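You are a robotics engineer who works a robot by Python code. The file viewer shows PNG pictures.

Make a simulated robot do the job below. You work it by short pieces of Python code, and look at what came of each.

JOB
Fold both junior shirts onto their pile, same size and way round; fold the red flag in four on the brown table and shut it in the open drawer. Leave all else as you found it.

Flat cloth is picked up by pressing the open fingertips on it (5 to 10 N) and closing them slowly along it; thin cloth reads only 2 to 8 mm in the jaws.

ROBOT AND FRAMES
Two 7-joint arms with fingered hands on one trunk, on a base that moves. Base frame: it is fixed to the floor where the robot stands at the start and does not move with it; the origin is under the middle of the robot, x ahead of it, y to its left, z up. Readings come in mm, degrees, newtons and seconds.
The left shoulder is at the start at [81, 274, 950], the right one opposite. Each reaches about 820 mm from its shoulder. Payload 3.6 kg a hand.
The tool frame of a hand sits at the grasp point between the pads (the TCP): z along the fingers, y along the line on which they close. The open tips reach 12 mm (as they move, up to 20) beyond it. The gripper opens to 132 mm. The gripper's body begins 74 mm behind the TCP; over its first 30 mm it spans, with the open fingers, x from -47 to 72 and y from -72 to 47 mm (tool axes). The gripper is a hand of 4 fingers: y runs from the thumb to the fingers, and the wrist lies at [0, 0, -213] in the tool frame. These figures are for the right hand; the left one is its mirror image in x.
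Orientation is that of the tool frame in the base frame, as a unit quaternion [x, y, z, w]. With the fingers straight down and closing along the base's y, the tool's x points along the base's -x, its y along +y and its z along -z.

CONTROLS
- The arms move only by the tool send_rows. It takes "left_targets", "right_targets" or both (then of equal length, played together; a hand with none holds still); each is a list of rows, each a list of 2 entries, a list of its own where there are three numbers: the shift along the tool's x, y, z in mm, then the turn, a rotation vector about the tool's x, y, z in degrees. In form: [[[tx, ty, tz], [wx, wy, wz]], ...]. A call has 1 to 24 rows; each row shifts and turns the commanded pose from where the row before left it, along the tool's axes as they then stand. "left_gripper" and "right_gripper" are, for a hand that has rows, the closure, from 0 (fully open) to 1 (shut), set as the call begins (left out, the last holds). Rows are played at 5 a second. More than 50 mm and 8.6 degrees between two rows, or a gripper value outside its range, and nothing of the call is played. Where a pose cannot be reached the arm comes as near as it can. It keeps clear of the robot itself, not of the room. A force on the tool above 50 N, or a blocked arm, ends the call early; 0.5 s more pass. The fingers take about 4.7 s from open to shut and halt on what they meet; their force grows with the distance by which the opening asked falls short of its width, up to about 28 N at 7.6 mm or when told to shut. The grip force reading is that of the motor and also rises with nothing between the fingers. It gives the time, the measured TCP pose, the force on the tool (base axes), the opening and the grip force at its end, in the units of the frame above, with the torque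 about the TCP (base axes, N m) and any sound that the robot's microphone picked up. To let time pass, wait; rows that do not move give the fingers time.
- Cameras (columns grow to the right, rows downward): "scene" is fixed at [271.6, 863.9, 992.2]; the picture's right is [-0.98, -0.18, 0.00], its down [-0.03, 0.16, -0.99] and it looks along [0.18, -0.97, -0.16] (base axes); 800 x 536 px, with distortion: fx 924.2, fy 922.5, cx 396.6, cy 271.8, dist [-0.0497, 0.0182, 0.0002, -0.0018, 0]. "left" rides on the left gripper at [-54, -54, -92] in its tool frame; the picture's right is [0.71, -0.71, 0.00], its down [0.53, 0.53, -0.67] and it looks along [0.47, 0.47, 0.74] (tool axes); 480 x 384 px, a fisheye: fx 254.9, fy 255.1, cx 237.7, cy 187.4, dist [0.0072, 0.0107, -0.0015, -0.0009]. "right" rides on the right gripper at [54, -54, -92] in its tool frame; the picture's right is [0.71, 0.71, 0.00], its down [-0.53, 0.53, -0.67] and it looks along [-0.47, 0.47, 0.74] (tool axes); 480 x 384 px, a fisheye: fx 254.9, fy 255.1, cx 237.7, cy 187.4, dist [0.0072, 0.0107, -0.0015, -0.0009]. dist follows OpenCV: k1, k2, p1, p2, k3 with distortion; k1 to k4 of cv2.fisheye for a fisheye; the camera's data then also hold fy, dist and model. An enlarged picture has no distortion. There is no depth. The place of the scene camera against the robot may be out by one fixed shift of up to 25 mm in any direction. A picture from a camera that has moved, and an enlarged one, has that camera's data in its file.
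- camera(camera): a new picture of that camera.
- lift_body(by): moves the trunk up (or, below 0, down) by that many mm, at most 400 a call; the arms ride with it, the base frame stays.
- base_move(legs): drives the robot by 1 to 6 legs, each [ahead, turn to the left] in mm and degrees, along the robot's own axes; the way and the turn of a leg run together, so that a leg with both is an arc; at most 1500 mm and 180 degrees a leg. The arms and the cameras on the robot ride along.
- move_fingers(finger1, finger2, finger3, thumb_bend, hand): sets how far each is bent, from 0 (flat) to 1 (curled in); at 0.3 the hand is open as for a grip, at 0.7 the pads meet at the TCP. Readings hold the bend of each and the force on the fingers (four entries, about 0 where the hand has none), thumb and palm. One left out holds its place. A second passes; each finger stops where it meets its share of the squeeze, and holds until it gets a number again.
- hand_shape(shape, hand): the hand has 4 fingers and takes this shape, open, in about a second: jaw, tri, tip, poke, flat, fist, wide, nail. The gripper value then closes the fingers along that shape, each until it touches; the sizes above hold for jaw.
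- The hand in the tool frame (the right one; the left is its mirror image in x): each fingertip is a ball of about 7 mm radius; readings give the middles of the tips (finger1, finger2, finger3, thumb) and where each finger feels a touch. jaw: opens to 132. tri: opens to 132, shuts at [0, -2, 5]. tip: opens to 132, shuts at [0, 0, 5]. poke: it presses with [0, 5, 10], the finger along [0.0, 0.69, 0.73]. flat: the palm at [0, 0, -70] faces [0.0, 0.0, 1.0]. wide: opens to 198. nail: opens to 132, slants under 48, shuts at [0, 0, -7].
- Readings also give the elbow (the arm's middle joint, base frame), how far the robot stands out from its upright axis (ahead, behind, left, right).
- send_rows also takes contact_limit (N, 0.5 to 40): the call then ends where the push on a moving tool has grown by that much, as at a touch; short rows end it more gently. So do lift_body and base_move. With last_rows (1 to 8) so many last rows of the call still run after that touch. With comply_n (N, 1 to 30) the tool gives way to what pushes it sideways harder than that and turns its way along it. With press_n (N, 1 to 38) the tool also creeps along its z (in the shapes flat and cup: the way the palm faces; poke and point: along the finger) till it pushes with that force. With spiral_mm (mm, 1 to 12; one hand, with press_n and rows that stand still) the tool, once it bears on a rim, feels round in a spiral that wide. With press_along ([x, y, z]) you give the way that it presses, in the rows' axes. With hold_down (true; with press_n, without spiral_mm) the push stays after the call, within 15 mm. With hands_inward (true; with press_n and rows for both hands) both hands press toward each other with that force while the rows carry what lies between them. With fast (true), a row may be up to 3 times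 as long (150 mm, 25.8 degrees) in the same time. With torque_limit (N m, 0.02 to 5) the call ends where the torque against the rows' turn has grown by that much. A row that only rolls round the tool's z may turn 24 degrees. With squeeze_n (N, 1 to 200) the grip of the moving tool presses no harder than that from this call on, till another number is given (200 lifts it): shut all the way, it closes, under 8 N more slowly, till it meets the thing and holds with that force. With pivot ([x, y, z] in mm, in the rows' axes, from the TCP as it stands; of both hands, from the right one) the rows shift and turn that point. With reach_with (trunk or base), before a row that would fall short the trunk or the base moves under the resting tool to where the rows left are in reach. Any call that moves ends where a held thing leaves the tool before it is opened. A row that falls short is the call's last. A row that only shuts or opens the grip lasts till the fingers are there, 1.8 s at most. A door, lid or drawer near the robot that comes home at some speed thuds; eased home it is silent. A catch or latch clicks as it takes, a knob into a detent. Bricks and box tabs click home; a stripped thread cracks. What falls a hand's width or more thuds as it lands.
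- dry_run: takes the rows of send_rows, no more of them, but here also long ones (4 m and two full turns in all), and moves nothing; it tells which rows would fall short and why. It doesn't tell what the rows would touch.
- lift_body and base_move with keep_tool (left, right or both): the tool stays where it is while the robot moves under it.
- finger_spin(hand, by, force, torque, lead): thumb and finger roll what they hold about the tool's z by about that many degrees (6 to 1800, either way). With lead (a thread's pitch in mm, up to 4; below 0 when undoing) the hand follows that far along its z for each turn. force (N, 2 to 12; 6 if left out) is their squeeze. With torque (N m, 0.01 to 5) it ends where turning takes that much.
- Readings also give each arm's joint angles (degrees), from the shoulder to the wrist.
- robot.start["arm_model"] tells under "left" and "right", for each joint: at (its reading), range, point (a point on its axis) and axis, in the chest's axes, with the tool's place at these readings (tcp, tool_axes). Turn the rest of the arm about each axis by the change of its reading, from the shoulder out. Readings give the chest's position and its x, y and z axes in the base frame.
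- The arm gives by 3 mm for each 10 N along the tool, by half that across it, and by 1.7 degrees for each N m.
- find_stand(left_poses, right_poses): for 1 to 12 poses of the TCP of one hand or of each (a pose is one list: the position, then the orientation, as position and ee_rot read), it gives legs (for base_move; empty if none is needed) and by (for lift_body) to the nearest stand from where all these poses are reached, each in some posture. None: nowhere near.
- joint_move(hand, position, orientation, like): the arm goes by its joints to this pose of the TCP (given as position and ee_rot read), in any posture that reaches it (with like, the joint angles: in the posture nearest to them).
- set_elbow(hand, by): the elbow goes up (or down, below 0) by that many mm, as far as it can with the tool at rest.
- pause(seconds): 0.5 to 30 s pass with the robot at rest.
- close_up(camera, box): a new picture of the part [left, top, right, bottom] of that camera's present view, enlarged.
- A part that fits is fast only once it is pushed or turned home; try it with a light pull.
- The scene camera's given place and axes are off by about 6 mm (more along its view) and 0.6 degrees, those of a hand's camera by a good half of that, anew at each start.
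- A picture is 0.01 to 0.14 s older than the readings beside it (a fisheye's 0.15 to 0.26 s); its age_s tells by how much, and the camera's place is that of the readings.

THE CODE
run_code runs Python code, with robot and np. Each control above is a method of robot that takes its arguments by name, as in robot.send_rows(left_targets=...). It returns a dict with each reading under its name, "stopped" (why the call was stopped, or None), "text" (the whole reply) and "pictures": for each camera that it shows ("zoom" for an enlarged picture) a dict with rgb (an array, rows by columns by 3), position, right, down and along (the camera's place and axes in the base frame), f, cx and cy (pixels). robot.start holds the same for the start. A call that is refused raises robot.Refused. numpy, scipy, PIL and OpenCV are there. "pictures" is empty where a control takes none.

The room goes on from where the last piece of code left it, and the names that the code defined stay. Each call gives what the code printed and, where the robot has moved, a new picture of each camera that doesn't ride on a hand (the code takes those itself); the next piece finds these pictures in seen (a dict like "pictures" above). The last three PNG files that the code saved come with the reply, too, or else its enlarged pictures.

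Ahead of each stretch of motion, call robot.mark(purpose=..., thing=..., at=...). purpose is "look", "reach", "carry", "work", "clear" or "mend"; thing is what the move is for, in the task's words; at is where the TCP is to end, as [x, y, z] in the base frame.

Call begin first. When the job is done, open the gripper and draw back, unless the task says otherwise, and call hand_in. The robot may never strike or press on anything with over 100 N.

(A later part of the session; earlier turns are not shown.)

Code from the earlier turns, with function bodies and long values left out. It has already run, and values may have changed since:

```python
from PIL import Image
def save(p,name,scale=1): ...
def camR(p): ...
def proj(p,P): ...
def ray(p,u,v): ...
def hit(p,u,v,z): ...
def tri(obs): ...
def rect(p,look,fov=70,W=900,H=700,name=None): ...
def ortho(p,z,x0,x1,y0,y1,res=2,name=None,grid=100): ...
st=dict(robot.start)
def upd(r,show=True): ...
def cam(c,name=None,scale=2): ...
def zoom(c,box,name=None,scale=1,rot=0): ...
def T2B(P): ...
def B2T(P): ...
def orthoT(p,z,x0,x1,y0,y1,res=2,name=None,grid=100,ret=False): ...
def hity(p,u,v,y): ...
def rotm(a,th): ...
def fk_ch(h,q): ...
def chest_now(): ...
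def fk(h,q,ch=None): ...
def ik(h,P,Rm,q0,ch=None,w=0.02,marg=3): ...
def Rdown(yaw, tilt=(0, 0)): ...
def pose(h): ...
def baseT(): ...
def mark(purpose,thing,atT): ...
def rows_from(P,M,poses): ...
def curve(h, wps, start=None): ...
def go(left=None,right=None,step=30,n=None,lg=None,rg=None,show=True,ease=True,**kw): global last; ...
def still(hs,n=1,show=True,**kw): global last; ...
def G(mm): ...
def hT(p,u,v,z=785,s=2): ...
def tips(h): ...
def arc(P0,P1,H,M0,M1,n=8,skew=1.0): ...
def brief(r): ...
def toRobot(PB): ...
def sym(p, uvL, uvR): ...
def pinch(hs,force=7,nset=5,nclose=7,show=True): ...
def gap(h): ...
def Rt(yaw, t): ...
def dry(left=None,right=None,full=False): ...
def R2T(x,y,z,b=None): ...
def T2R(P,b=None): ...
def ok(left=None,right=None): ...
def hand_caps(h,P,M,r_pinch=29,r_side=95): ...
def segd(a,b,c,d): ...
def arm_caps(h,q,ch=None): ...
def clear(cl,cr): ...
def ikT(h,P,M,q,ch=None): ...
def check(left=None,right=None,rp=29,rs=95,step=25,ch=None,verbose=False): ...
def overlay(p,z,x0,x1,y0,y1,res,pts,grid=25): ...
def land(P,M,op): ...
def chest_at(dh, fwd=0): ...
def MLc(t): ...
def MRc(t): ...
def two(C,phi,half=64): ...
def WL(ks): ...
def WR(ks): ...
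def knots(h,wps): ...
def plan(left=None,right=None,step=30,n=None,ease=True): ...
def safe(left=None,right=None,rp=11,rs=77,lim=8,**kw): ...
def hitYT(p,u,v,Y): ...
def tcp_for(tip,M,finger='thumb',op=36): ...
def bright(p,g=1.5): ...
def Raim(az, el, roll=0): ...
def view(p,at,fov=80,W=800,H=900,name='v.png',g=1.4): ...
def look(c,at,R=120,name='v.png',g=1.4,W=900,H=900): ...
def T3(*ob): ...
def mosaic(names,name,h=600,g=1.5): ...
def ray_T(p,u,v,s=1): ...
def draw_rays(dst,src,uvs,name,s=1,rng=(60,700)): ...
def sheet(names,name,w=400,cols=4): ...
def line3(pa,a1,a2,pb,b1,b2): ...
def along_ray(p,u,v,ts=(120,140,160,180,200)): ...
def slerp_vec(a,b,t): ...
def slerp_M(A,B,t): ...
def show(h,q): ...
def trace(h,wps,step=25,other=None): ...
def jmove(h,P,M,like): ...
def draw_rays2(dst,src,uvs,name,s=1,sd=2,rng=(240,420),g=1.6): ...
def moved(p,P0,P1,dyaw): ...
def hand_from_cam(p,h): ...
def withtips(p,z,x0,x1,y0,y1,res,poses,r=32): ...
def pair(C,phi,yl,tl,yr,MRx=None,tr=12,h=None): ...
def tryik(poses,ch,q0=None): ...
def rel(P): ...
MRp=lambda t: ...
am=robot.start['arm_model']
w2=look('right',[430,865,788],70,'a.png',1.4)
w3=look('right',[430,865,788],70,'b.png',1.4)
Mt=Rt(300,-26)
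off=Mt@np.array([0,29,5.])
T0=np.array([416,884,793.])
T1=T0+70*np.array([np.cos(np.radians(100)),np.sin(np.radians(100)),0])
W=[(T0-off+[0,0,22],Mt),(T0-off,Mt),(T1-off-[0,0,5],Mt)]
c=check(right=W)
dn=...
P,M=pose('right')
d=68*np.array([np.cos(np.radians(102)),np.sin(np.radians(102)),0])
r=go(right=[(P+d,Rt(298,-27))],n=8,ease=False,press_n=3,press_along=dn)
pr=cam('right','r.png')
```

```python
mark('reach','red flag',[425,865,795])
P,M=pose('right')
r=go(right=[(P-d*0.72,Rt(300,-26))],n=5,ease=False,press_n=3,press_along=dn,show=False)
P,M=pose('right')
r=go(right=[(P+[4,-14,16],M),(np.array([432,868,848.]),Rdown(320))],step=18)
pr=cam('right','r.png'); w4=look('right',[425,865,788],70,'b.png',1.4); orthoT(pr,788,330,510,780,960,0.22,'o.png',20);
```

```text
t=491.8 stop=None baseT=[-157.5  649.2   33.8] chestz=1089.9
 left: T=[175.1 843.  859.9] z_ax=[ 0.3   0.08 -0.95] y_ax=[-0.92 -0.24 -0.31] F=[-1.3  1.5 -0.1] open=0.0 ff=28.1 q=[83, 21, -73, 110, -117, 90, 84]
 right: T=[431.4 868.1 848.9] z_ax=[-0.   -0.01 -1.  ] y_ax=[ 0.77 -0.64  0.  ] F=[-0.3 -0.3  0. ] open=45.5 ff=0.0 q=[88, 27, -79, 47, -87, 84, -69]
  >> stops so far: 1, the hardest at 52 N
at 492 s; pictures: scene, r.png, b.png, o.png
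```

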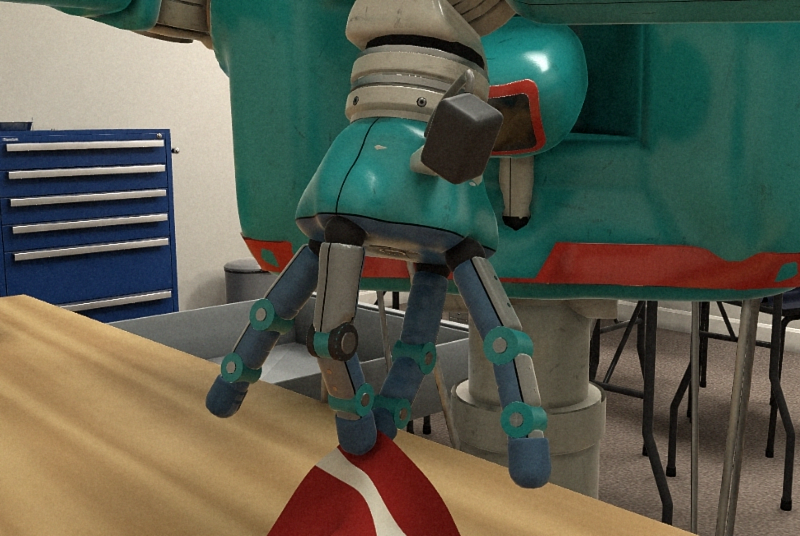

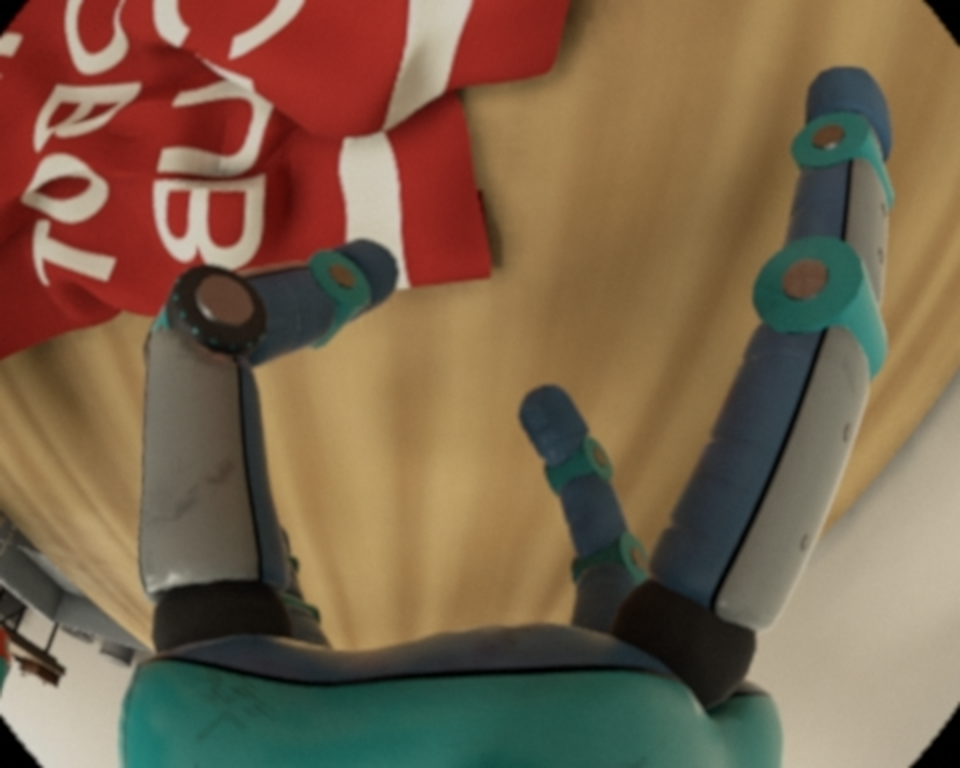

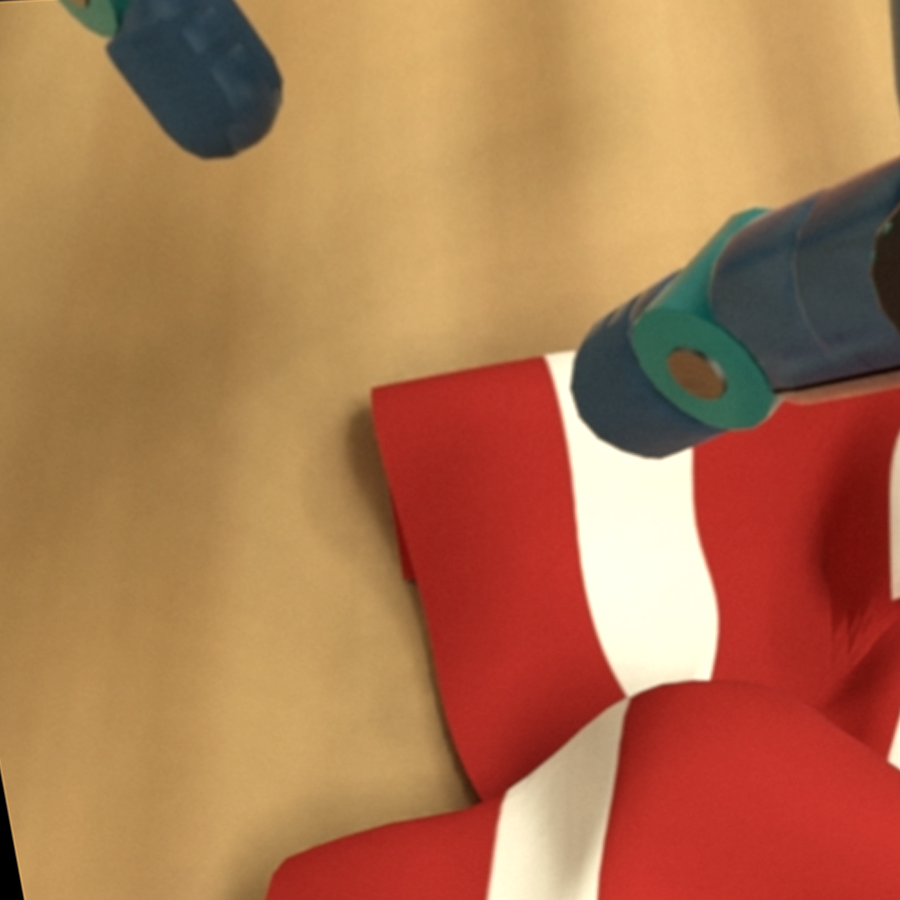

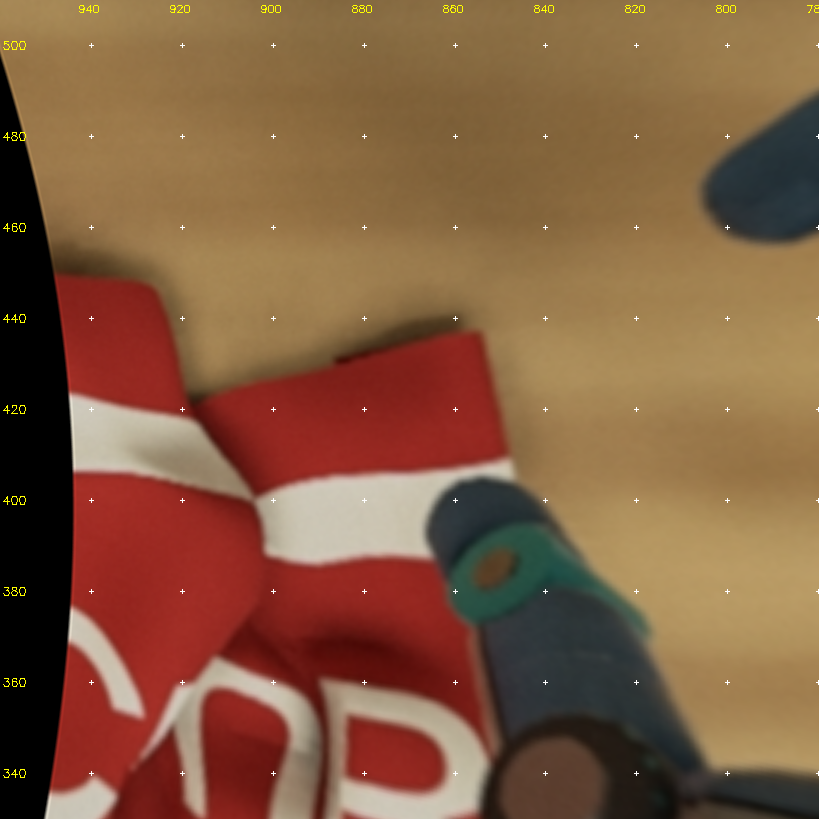

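```python
MB=Rt(324,-1); PB=np.array([426,866,800.])
go(right=[(PB+[0,0,22],MB),(PB,MB)],step=16,show=False)
still(['right'],4,press_n=7,show=False); print(pose('right')[0],st['right_finger forces'])
still(['right'],9,press_n=8,right_gripper=1,show=False)
still(['right'],1); print(gap('right'))
pr=cam('right','r.png')
```

```text
[427.01 865.49 796.4 ] [0.1, 4.8, 0.0, 0.0, 0.0, 0.0]
t=499.0 stop=None baseT=[-157.5  649.2   33.8] chestz=1089.8
 left: T=[174.8 842.4 860.2] z_ax=[ 0.3   0.08 -0.95] y_ax=[-0.92 -0.24 -0.31] F=[-1.1  1.4 -0.1] open=0.0 ff=28.0 q=[83, 21, -73, 110, -117, 90, 84]
 right: T=[427.1 866.  797.7] z_ax=[-0.01  0.02 -1.  ] y_ax=[ 0.81 -0.59 -0.02] F=[-0.1 -2.1  7.9] open=0.0 ff=27.8 q=[84, 25, -80, 46, -89, 79, -73]
  >> stops so far: 1, the hardest at 52 N
11.9
at 499 s; pictures: scene, r.png
```

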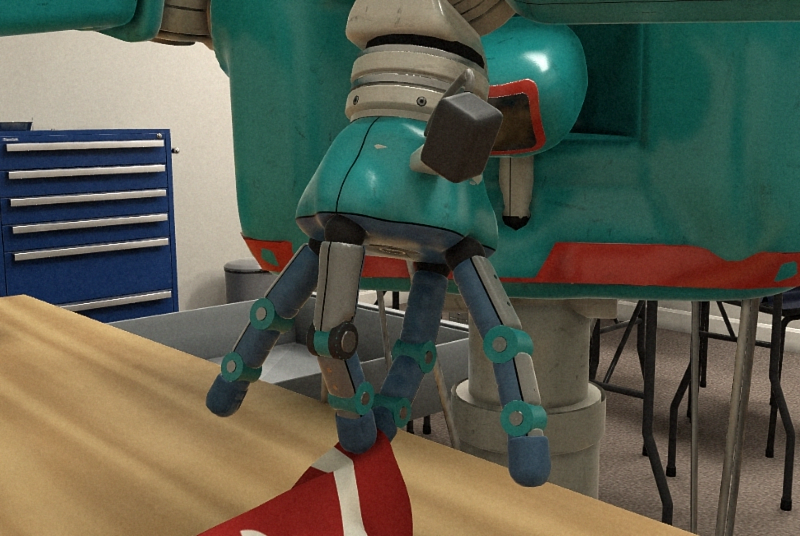

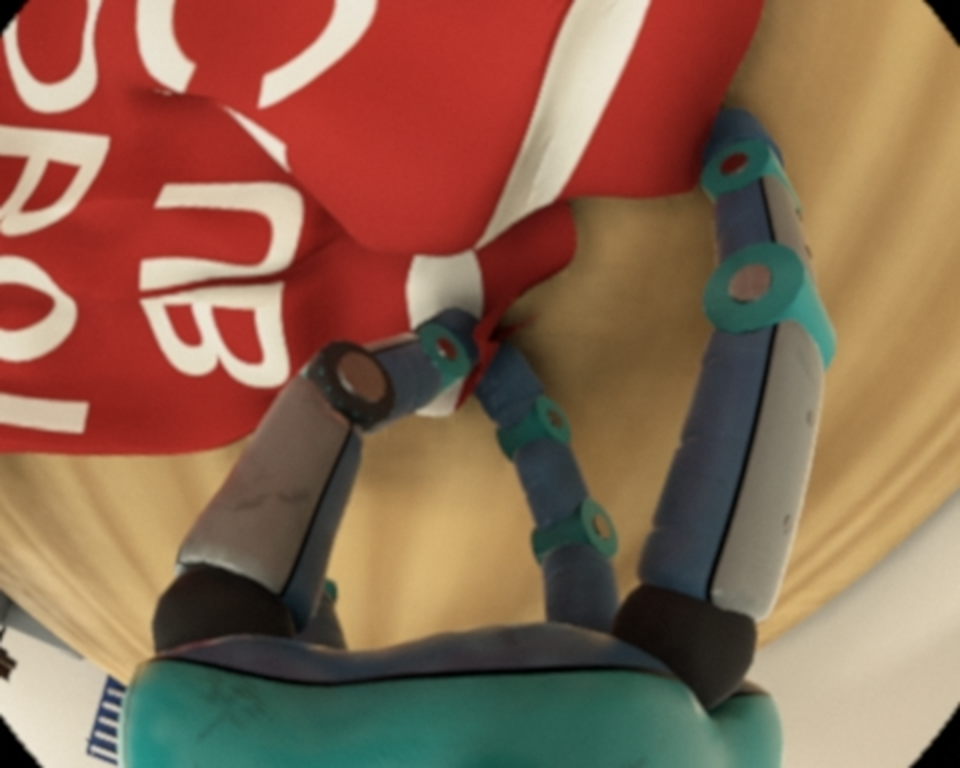

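```python
mark('work','red flag',[480,680,1300])
h0=baseT()[2]
def fl(C,phi,el=-50,inw=22,hw=128,dz=0):
    a,b=two(C,phi,hw); az=phi-90
    return (a+[0,0,dz/2],Raim(az-inw,el,0)),(b-[0,0,dz/2],Raim(az+inw,el,0))
W=[((np.array([176,850,900.]),Rt(200,-18)),(np.array([428,862,870.]),Rt(320,-6))),
   fl([295,895,1020],160,-68,inw=35),
   fl([290,945,1200],h0+90,-48,inw=24,dz=15)]
Lw=[w[0] for w in W];Rw=[w[1] for w in W]
out,_=plan(Lw,Rw,step=30); print([int(np.linalg.norm(a[0]-b[0])) for a,b in zip(out['left'],out['right'])])
check(Lw,Rw,rp=11,rs=77,verbose=True); dry(Lw,Rw);
```

```text
[258, 256, 254, 252, 251, 250, 251, 252, 255, 257, 257, 257, 255, 254, 254, 254, 255, 256]
n 21 hands (95.4, 'sideA', 'sideB', 19) arms (165.4, 'palm', 'fore', 0) ik err 0.0 q end {'left': [99, 50, -44, 95, -101, 92, 42], 'right': [109, 61, -64, 99, -91, 77, 44]}
[158, 160, 163, 158, 149, 140, 131, 123, 117, 112, 109, 109, 107, 104, 102, 99, 97, 96, 95, 95, 95] [0.0, 0.0, 0.0, 0.0, 0.0, 0.0, 0.0, 0.0, 0.0, 0.0, 0.0, 0.0, 0.0, 0.0, 0.0, 0.0, 0.0, 0.0, 0.0, 0.0, 0.0]
[15 rows] every row is in reach
at 500 s; pictures: scene
```

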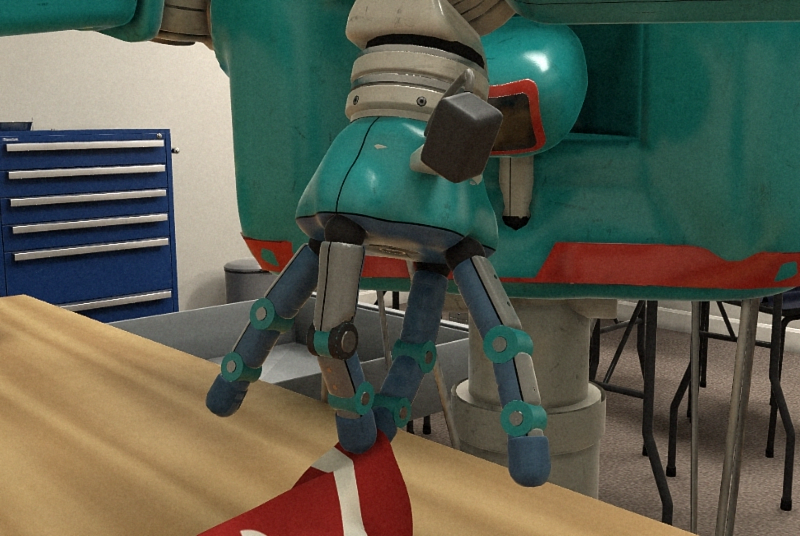

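```python
r=go(Lw,Rw,step=28)
print(gap('left'),gap('right'))
pl=cam('left','l.png'); pr=cam('right','r.png')
```

```text
t=506.3 stop=None baseT=[-157.5  649.2   33.8] chestz=1090.8
 left: T=[ 218.2 1052.1 1206.8] z_ax=[ 0.66  0.12 -0.74] y_ax=[-0.73 -0.13 -0.67] F=[-2.2  3.7 -0.8] open=0.0 ff=28.0 q=[103, 54, -50, 96, -97, 88, 43]
 right: T=[ 361.1  840.  1188.2] z_ax=[ 0.35  0.56 -0.75] y_ax=[-0.4  -0.63 -0.66] F=[-0.7 -0.7  0. ] open=0.0 ff=27.9 q=[109, 61, -64, 100, -91, 77, 44]
  >> stops so far: 1, the hardest at 52 N
6.1 11.9
at 507 s; pictures: scene, l.png, r.png
```

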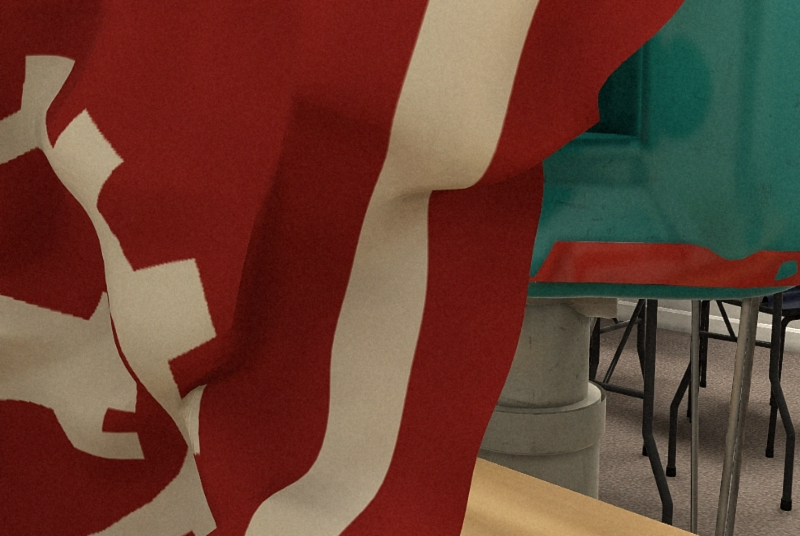

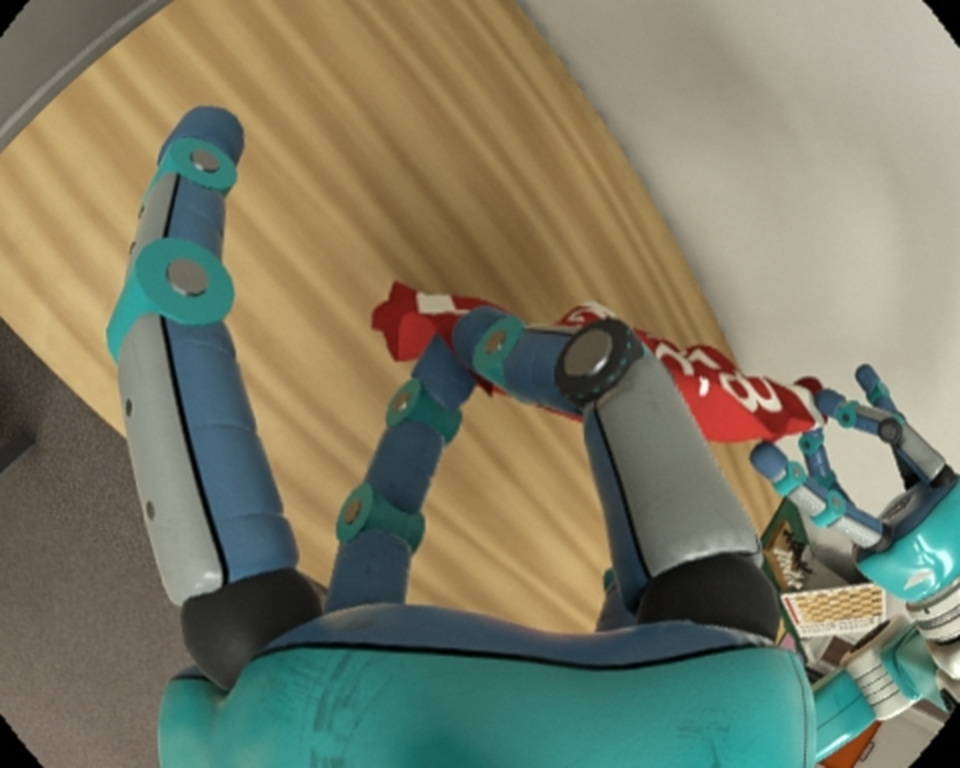

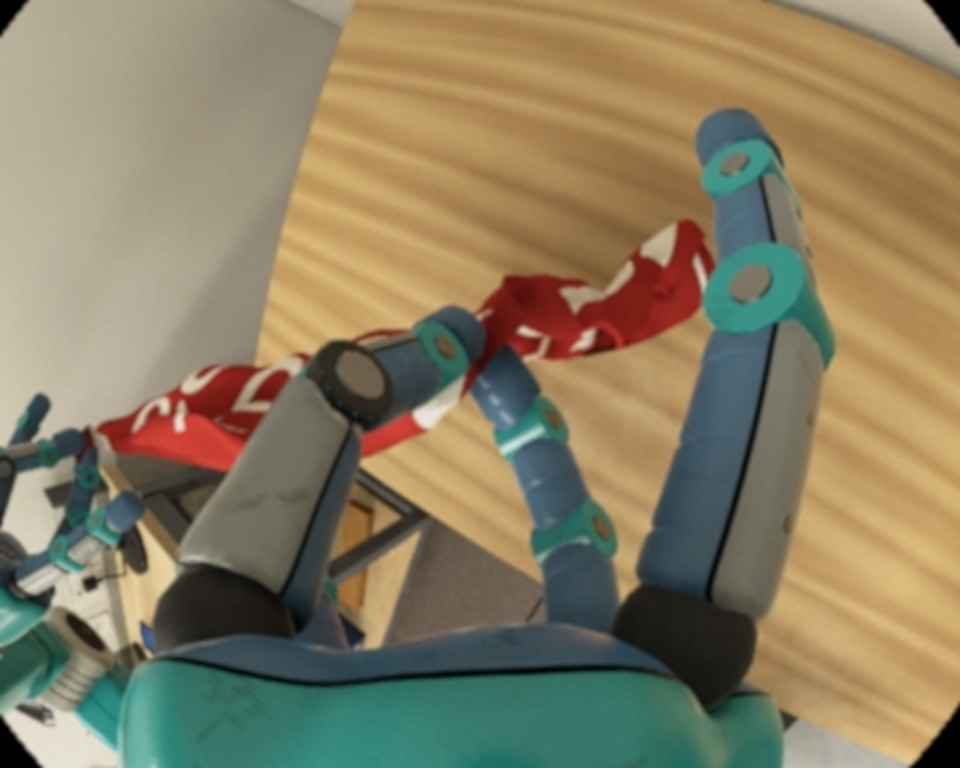

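```python
print(am['right']['range'])
C=R2T(590,0,1335)
W=[fl(C,h0+90,-32,inw=22,dz=15,hw=130)]
r=safe([w[0] for w in W],[w[1] for w in W],step=28)
pl=cam('left','l.png'); pr=cam('right','r.png')
```

```text
[[-66.0, 170.0], [-23.0, 147.0], [-147.0, 147.0], [2.0, 144.0], [-164.0, 164.0], [-115.0, 115.0], [-172.0, 172.0]]
n 5 hands (96.3, 'sideA', 'sideB', 0) arms (242.9, 'sideA', 'fore', 0) ik err 0.0 q end {'left': [113, 50, -49, 76, -104, 81, 32], 'right': [117, 56, -61, 80, -97, 73, 35]}
[4 rows] every row is in reach
t=509.0 stop=None baseT=[-157.5  649.2   33.8] chestz=1090.1
 left: T=[ 260.9 1085.8 1342. ] z_ax=[ 0.83  0.18 -0.54] y_ax=[-0.52 -0.11 -0.84] F=[-2.6  4.7 -1. ] open=0.0 ff=27.6 q=[113, 49, -48, 75, -104, 82, 32]
 right: T=[ 404.8  868.8 1327.2] z_ax=[ 0.48  0.7  -0.53] y_ax=[-0.29 -0.44 -0.85] F=[-0.5 -0.8  0.1] open=0.0 ff=27.7 q=[117, 56, -61, 80, -96, 73, 35]
  >> stops so far: 1, the hardest at 52 N
at 509 s; pictures: scene, l.png, r.png
```

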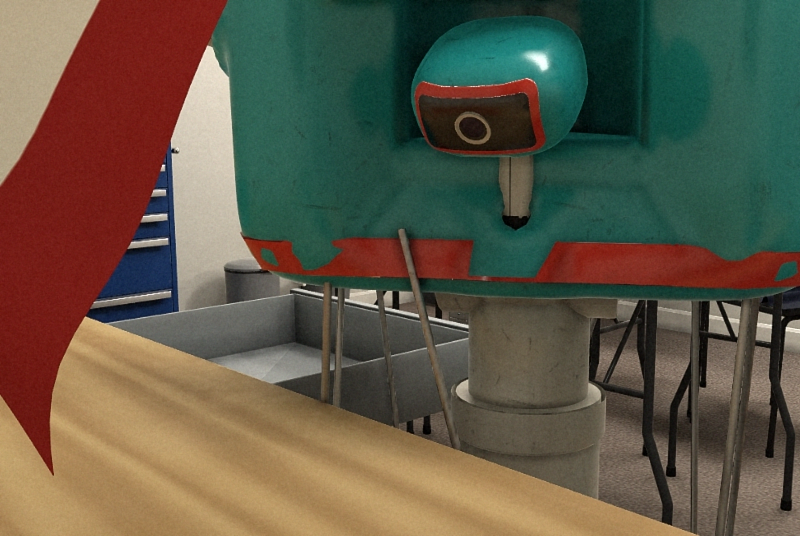

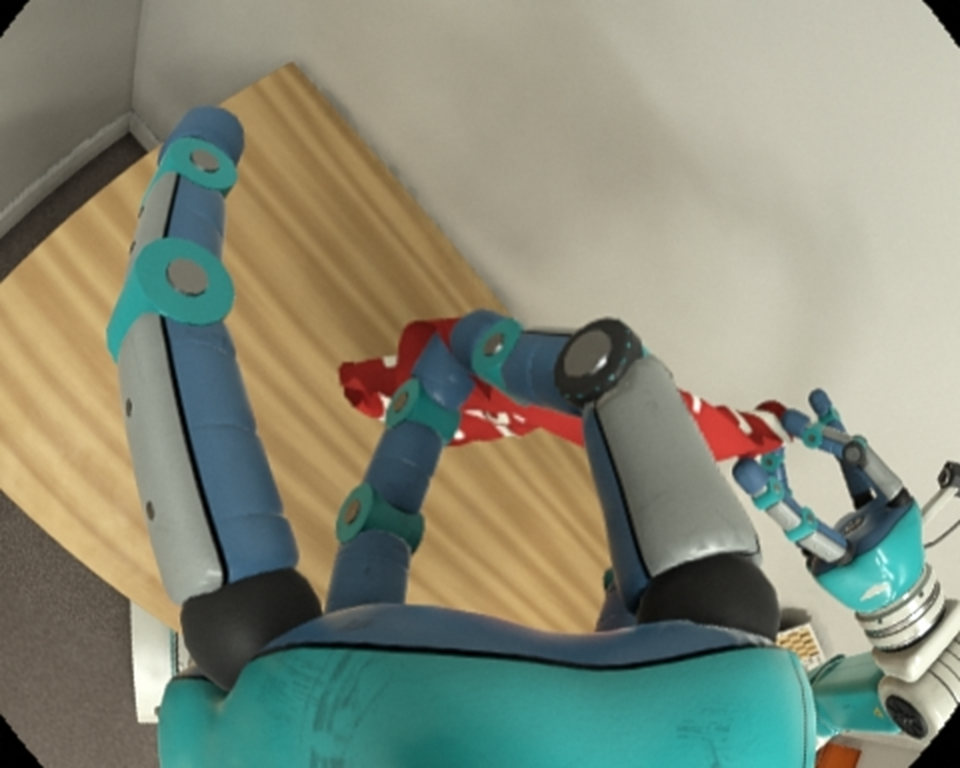

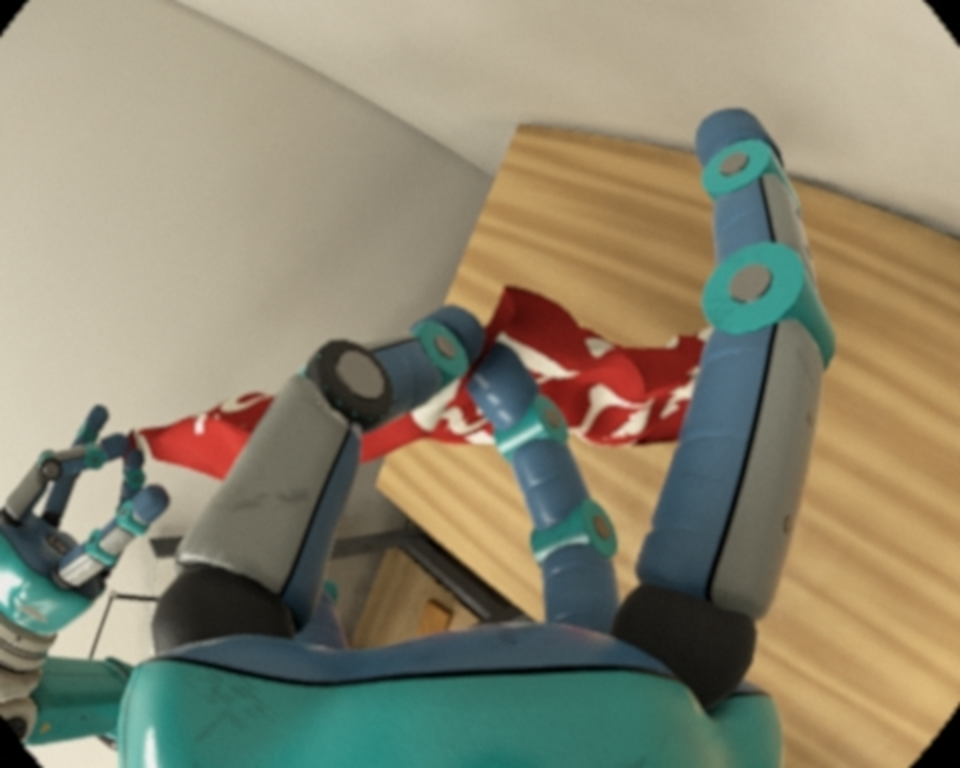

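```python
ps=seen['scene']
PL,ML=pose('left');PR,MR=pose('right'); nrm=np.cross(PL-PR,[0,0,1]); nrm/=np.linalg.norm(nrm)
o,d_=ray_T(ps,53,476,1); t=np.dot(PL-o,nrm)/np.dot(d_,nrm); print('low corner',(o+t*d_).round())
r=upd(robot.base_move(legs=[[-32,-34]]))
pl=cam('left','l.png'); pr=cam('right','r.png')
```

```text
low corner [353. 946. 925.]
t=513.7 stop=None baseT=[-189.8  673.4   -0.2] chestz=1090.1
 left: T=[ 401.3  794.5 1342. ] z_ax=[ 0.78 -0.33 -0.53] y_ax=[-0.49  0.21 -0.85] F=[ 0.4  5.7 -1. ] open=0.0 ff=28.0 q=[113, 49, -48, 75, -104, 82, 32]
 right: T=[ 398.4  534.3 1327.5] z_ax=[ 0.79  0.31 -0.53] y_ax=[-0.49 -0.2  -0.85] F=[-1.2 -0.1  0.2] open=0.0 ff=27.8 q=[117, 56, -61, 81, -96, 73, 35]
  >> stops so far: 1, the hardest at 52 N
at 514 s; pictures: scene, l.png, r.png
```

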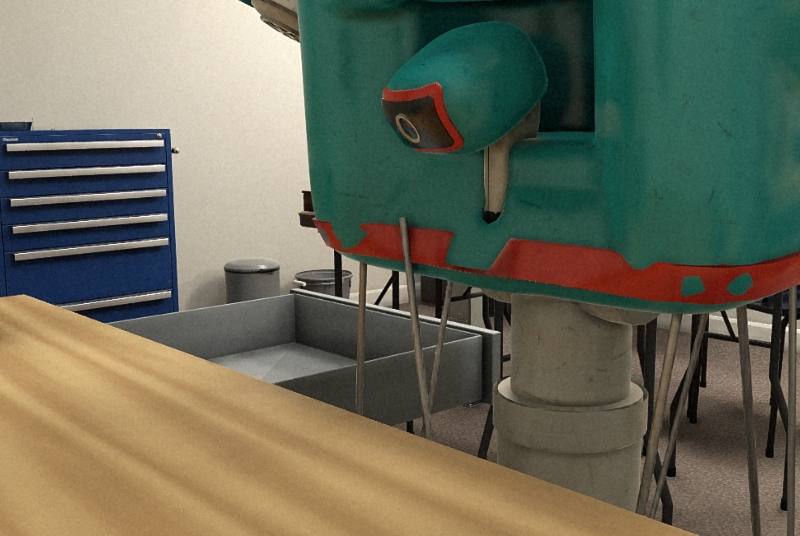

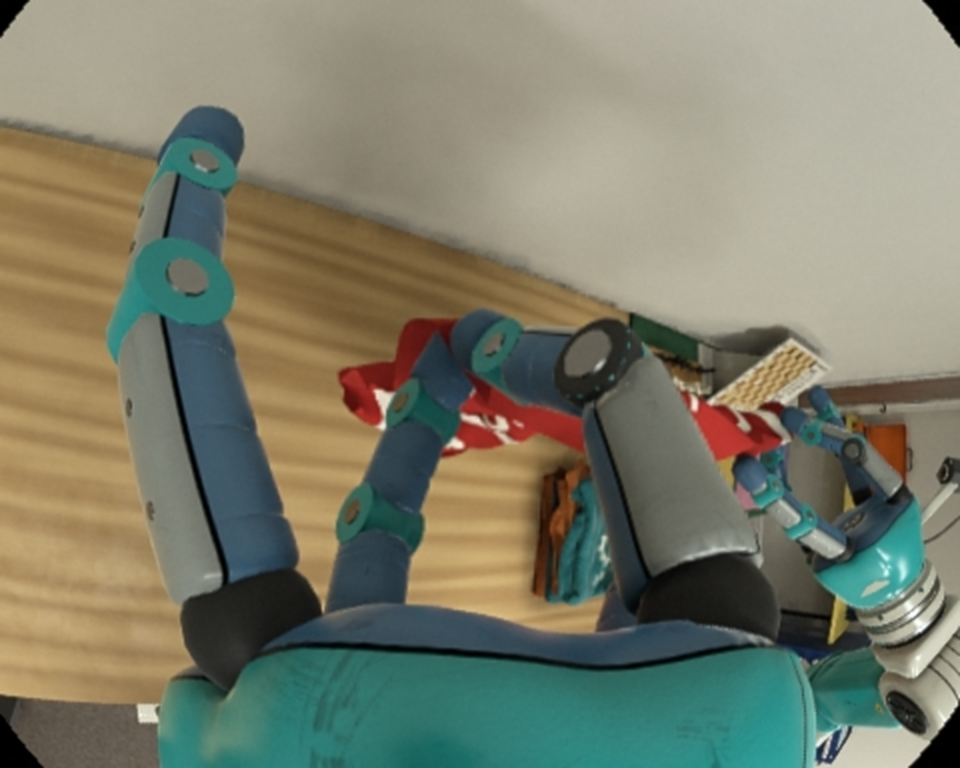

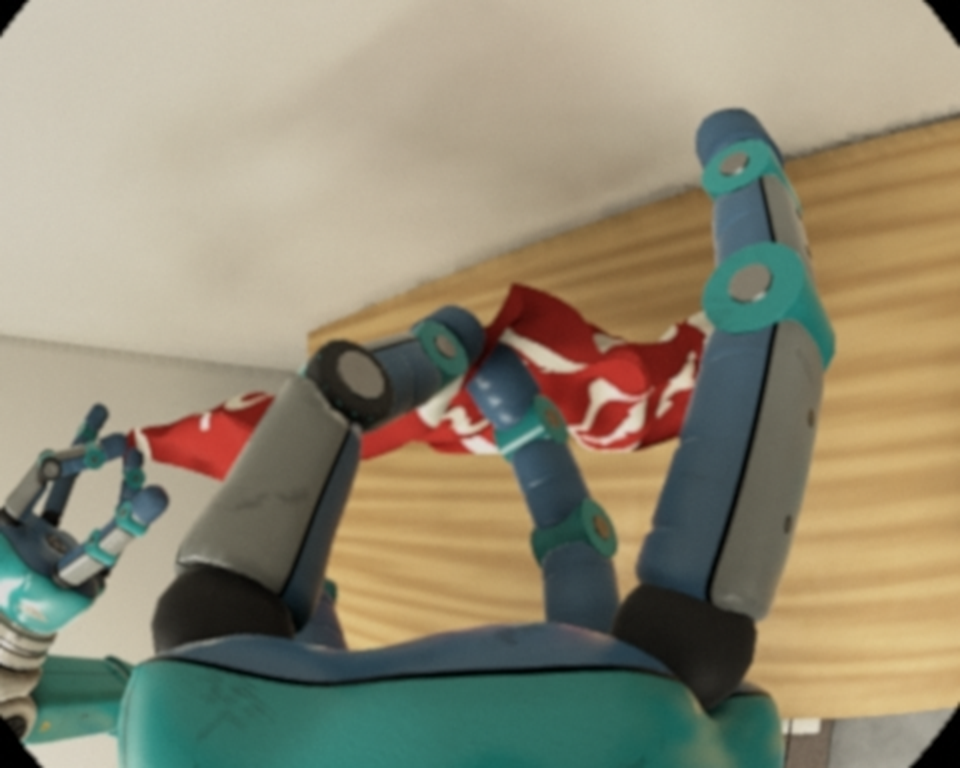

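```python
YC=680
W=[fl([585,YC,1255],90,-26,inw=20,dz=15,hw=131)]
r=safe([w[0] for w in W],[w[1] for w in W],step=26)
pl=cam('left','l.png'); pr=cam('right','r.png')
va=look('left',[580,YC,830],200,'a.png',1.2); vb=look('right',[580,YC,830],200,'b.png',1.2)
```

```text
n 7 hands (97.7, 'sideA', 'sideB', 6) arms (253.5, 'sideA', 'fore', 6) ik err 0.1 q end {'left': [109, 29, -50, 28, -107, 54, 3], 'right': [110, 29, -62, 30, -98, 50, 7]}
[5 rows] every row is in reach
t=518.7 stop=None baseT=[-189.8  673.4   -0.2] chestz=1090.1
 left: T=[ 585.3  809.8 1262.9] z_ax=[ 0.85 -0.3  -0.44] y_ax=[-0.41  0.15 -0.9 ] F=[ 0.3  5.8 -1.3] open=0.0 ff=27.8 q=[110, 29, -51, 28, -107, 54, 4]
 right: T=[ 585.6  549.4 1246.8] z_ax=[ 0.85  0.31 -0.44] y_ax=[-0.41 -0.15 -0.9 ] F=[-0.9 -0.3  0.2] open=0.0 ff=28.0 q=[110, 30, -62, 31, -99, 50, 8]
  >> stops so far: 1, the hardest at 52 N
at 520 s; pictures: scene, r.png, a.png, b.png
```

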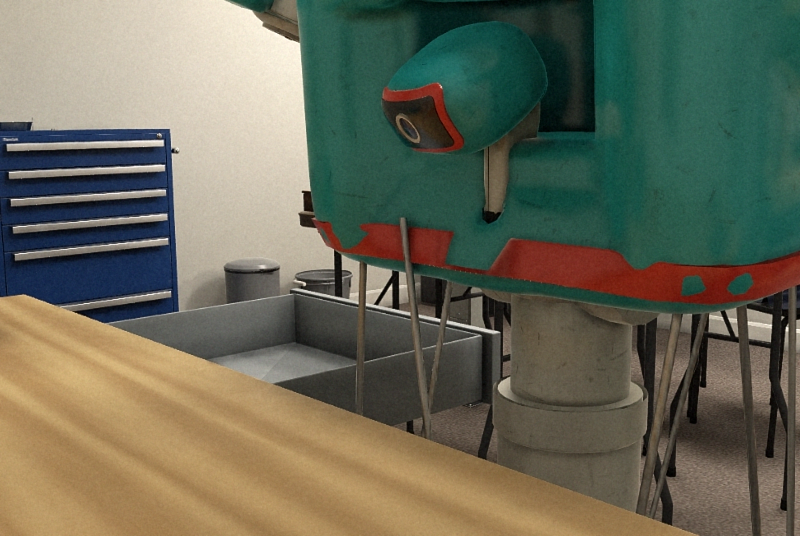

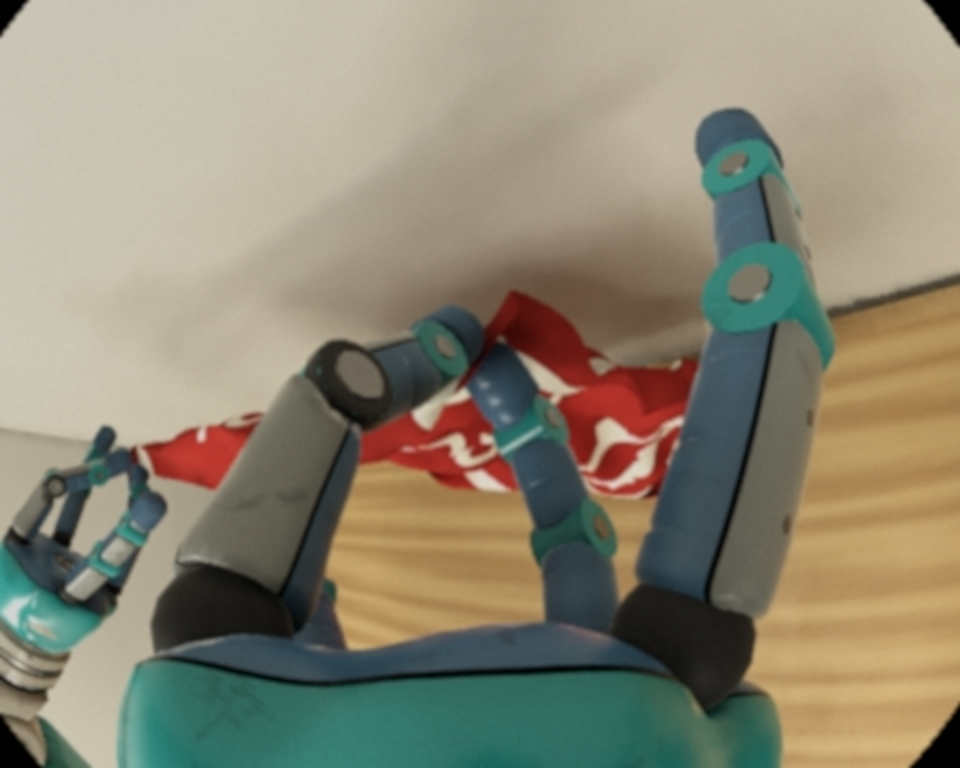

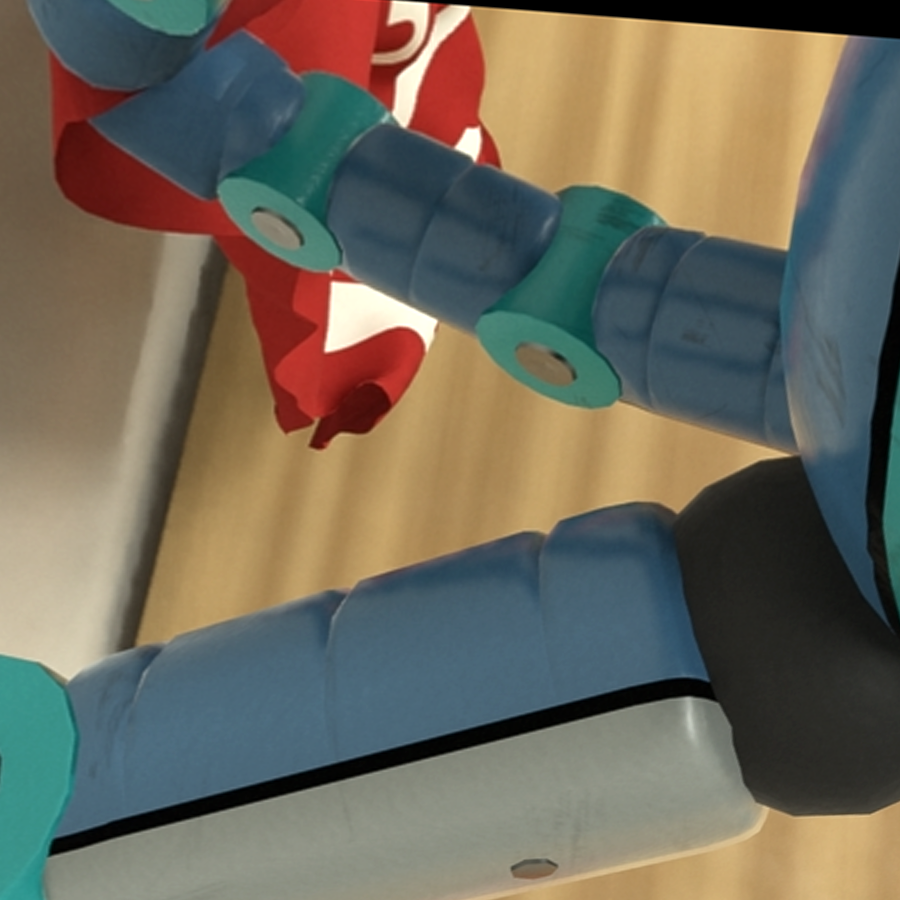

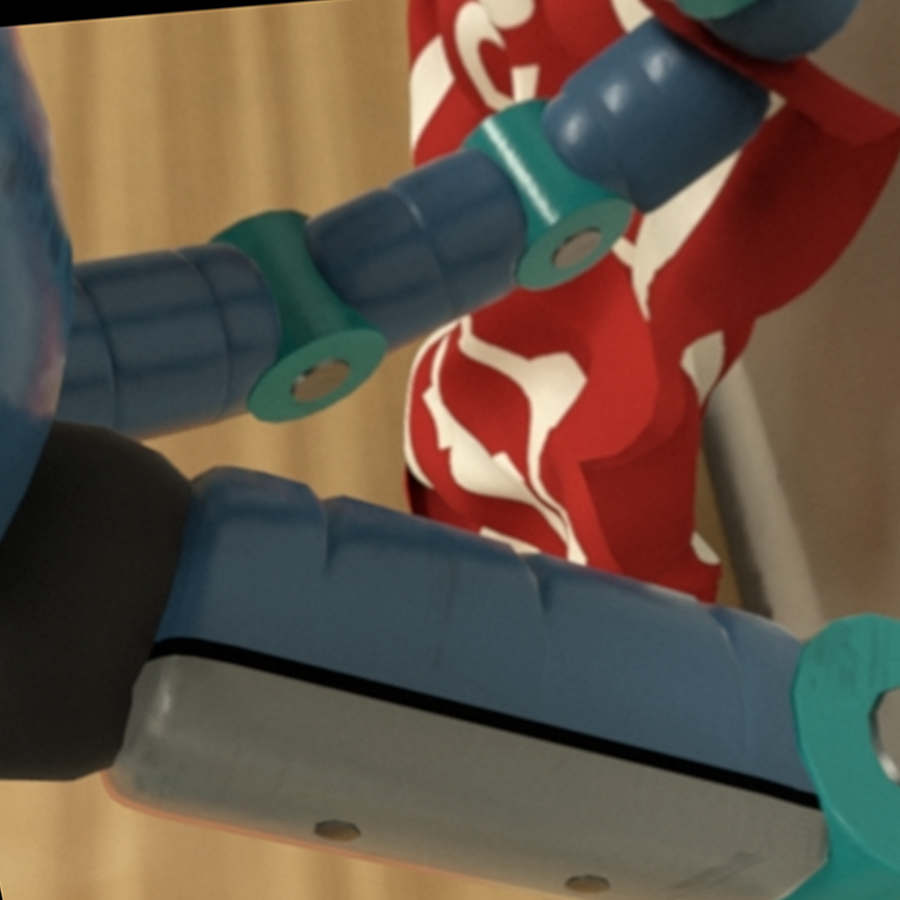

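```python
W=[fl([540,YC,1195],90,-32,inw=20,dz=12,hw=131),fl([400,YC,1055],90,-48,inw=20,dz=8,hw=131),fl([265,YC,950],90,-56,inw=20,dz=4,hw=131)]
r=safe([w[0] for w in W],[w[1] for w in W],step=26)
pl=cam('left','l.png'); pr=cam('right','r.png')
a=orthoT(pl,788,150,700,450,910,0.75,None,50); b=orthoT(pr,788,150,700,450,910,0.75,None,50)
Image.fromarray(np.hstack([a,b])).save('o.png')
```

```text
n 15 hands (96.5, 'sideA', 'sideB', 0) arms (237.7, 'sideA', 'fore', 14) ik err 0.0 q end {'left': [77, 58, -61, 130, -118, 82, 70], 'right': [89, 58, -75, 129, -117, 73, 76]}
[11 rows] every row is in reach
t=525.0 stop=None baseT=[-189.8  673.4   -0.2] chestz=1088.7
 left: T=[264.6 811.  952.2] z_ax=[ 0.52 -0.2  -0.83] y_ax=[-0.78  0.28 -0.56] F=[ 0.1  3.5 -0.5] open=0.0 ff=28.0 q=[77, 58, -60, 130, -118, 82, 69]
 right: T=[264.7 548.5 949.8] z_ax=[ 0.53  0.19 -0.83] y_ax=[-0.78 -0.28 -0.56] F=[-0.7 -0.   0.2] open=0.0 ff=27.5 q=[91, 58, -76, 129, -117, 73, 76]
  >> stops so far: 1, the hardest at 52 N
at 525 s; pictures: scene, l.png, r.png, o.png
```

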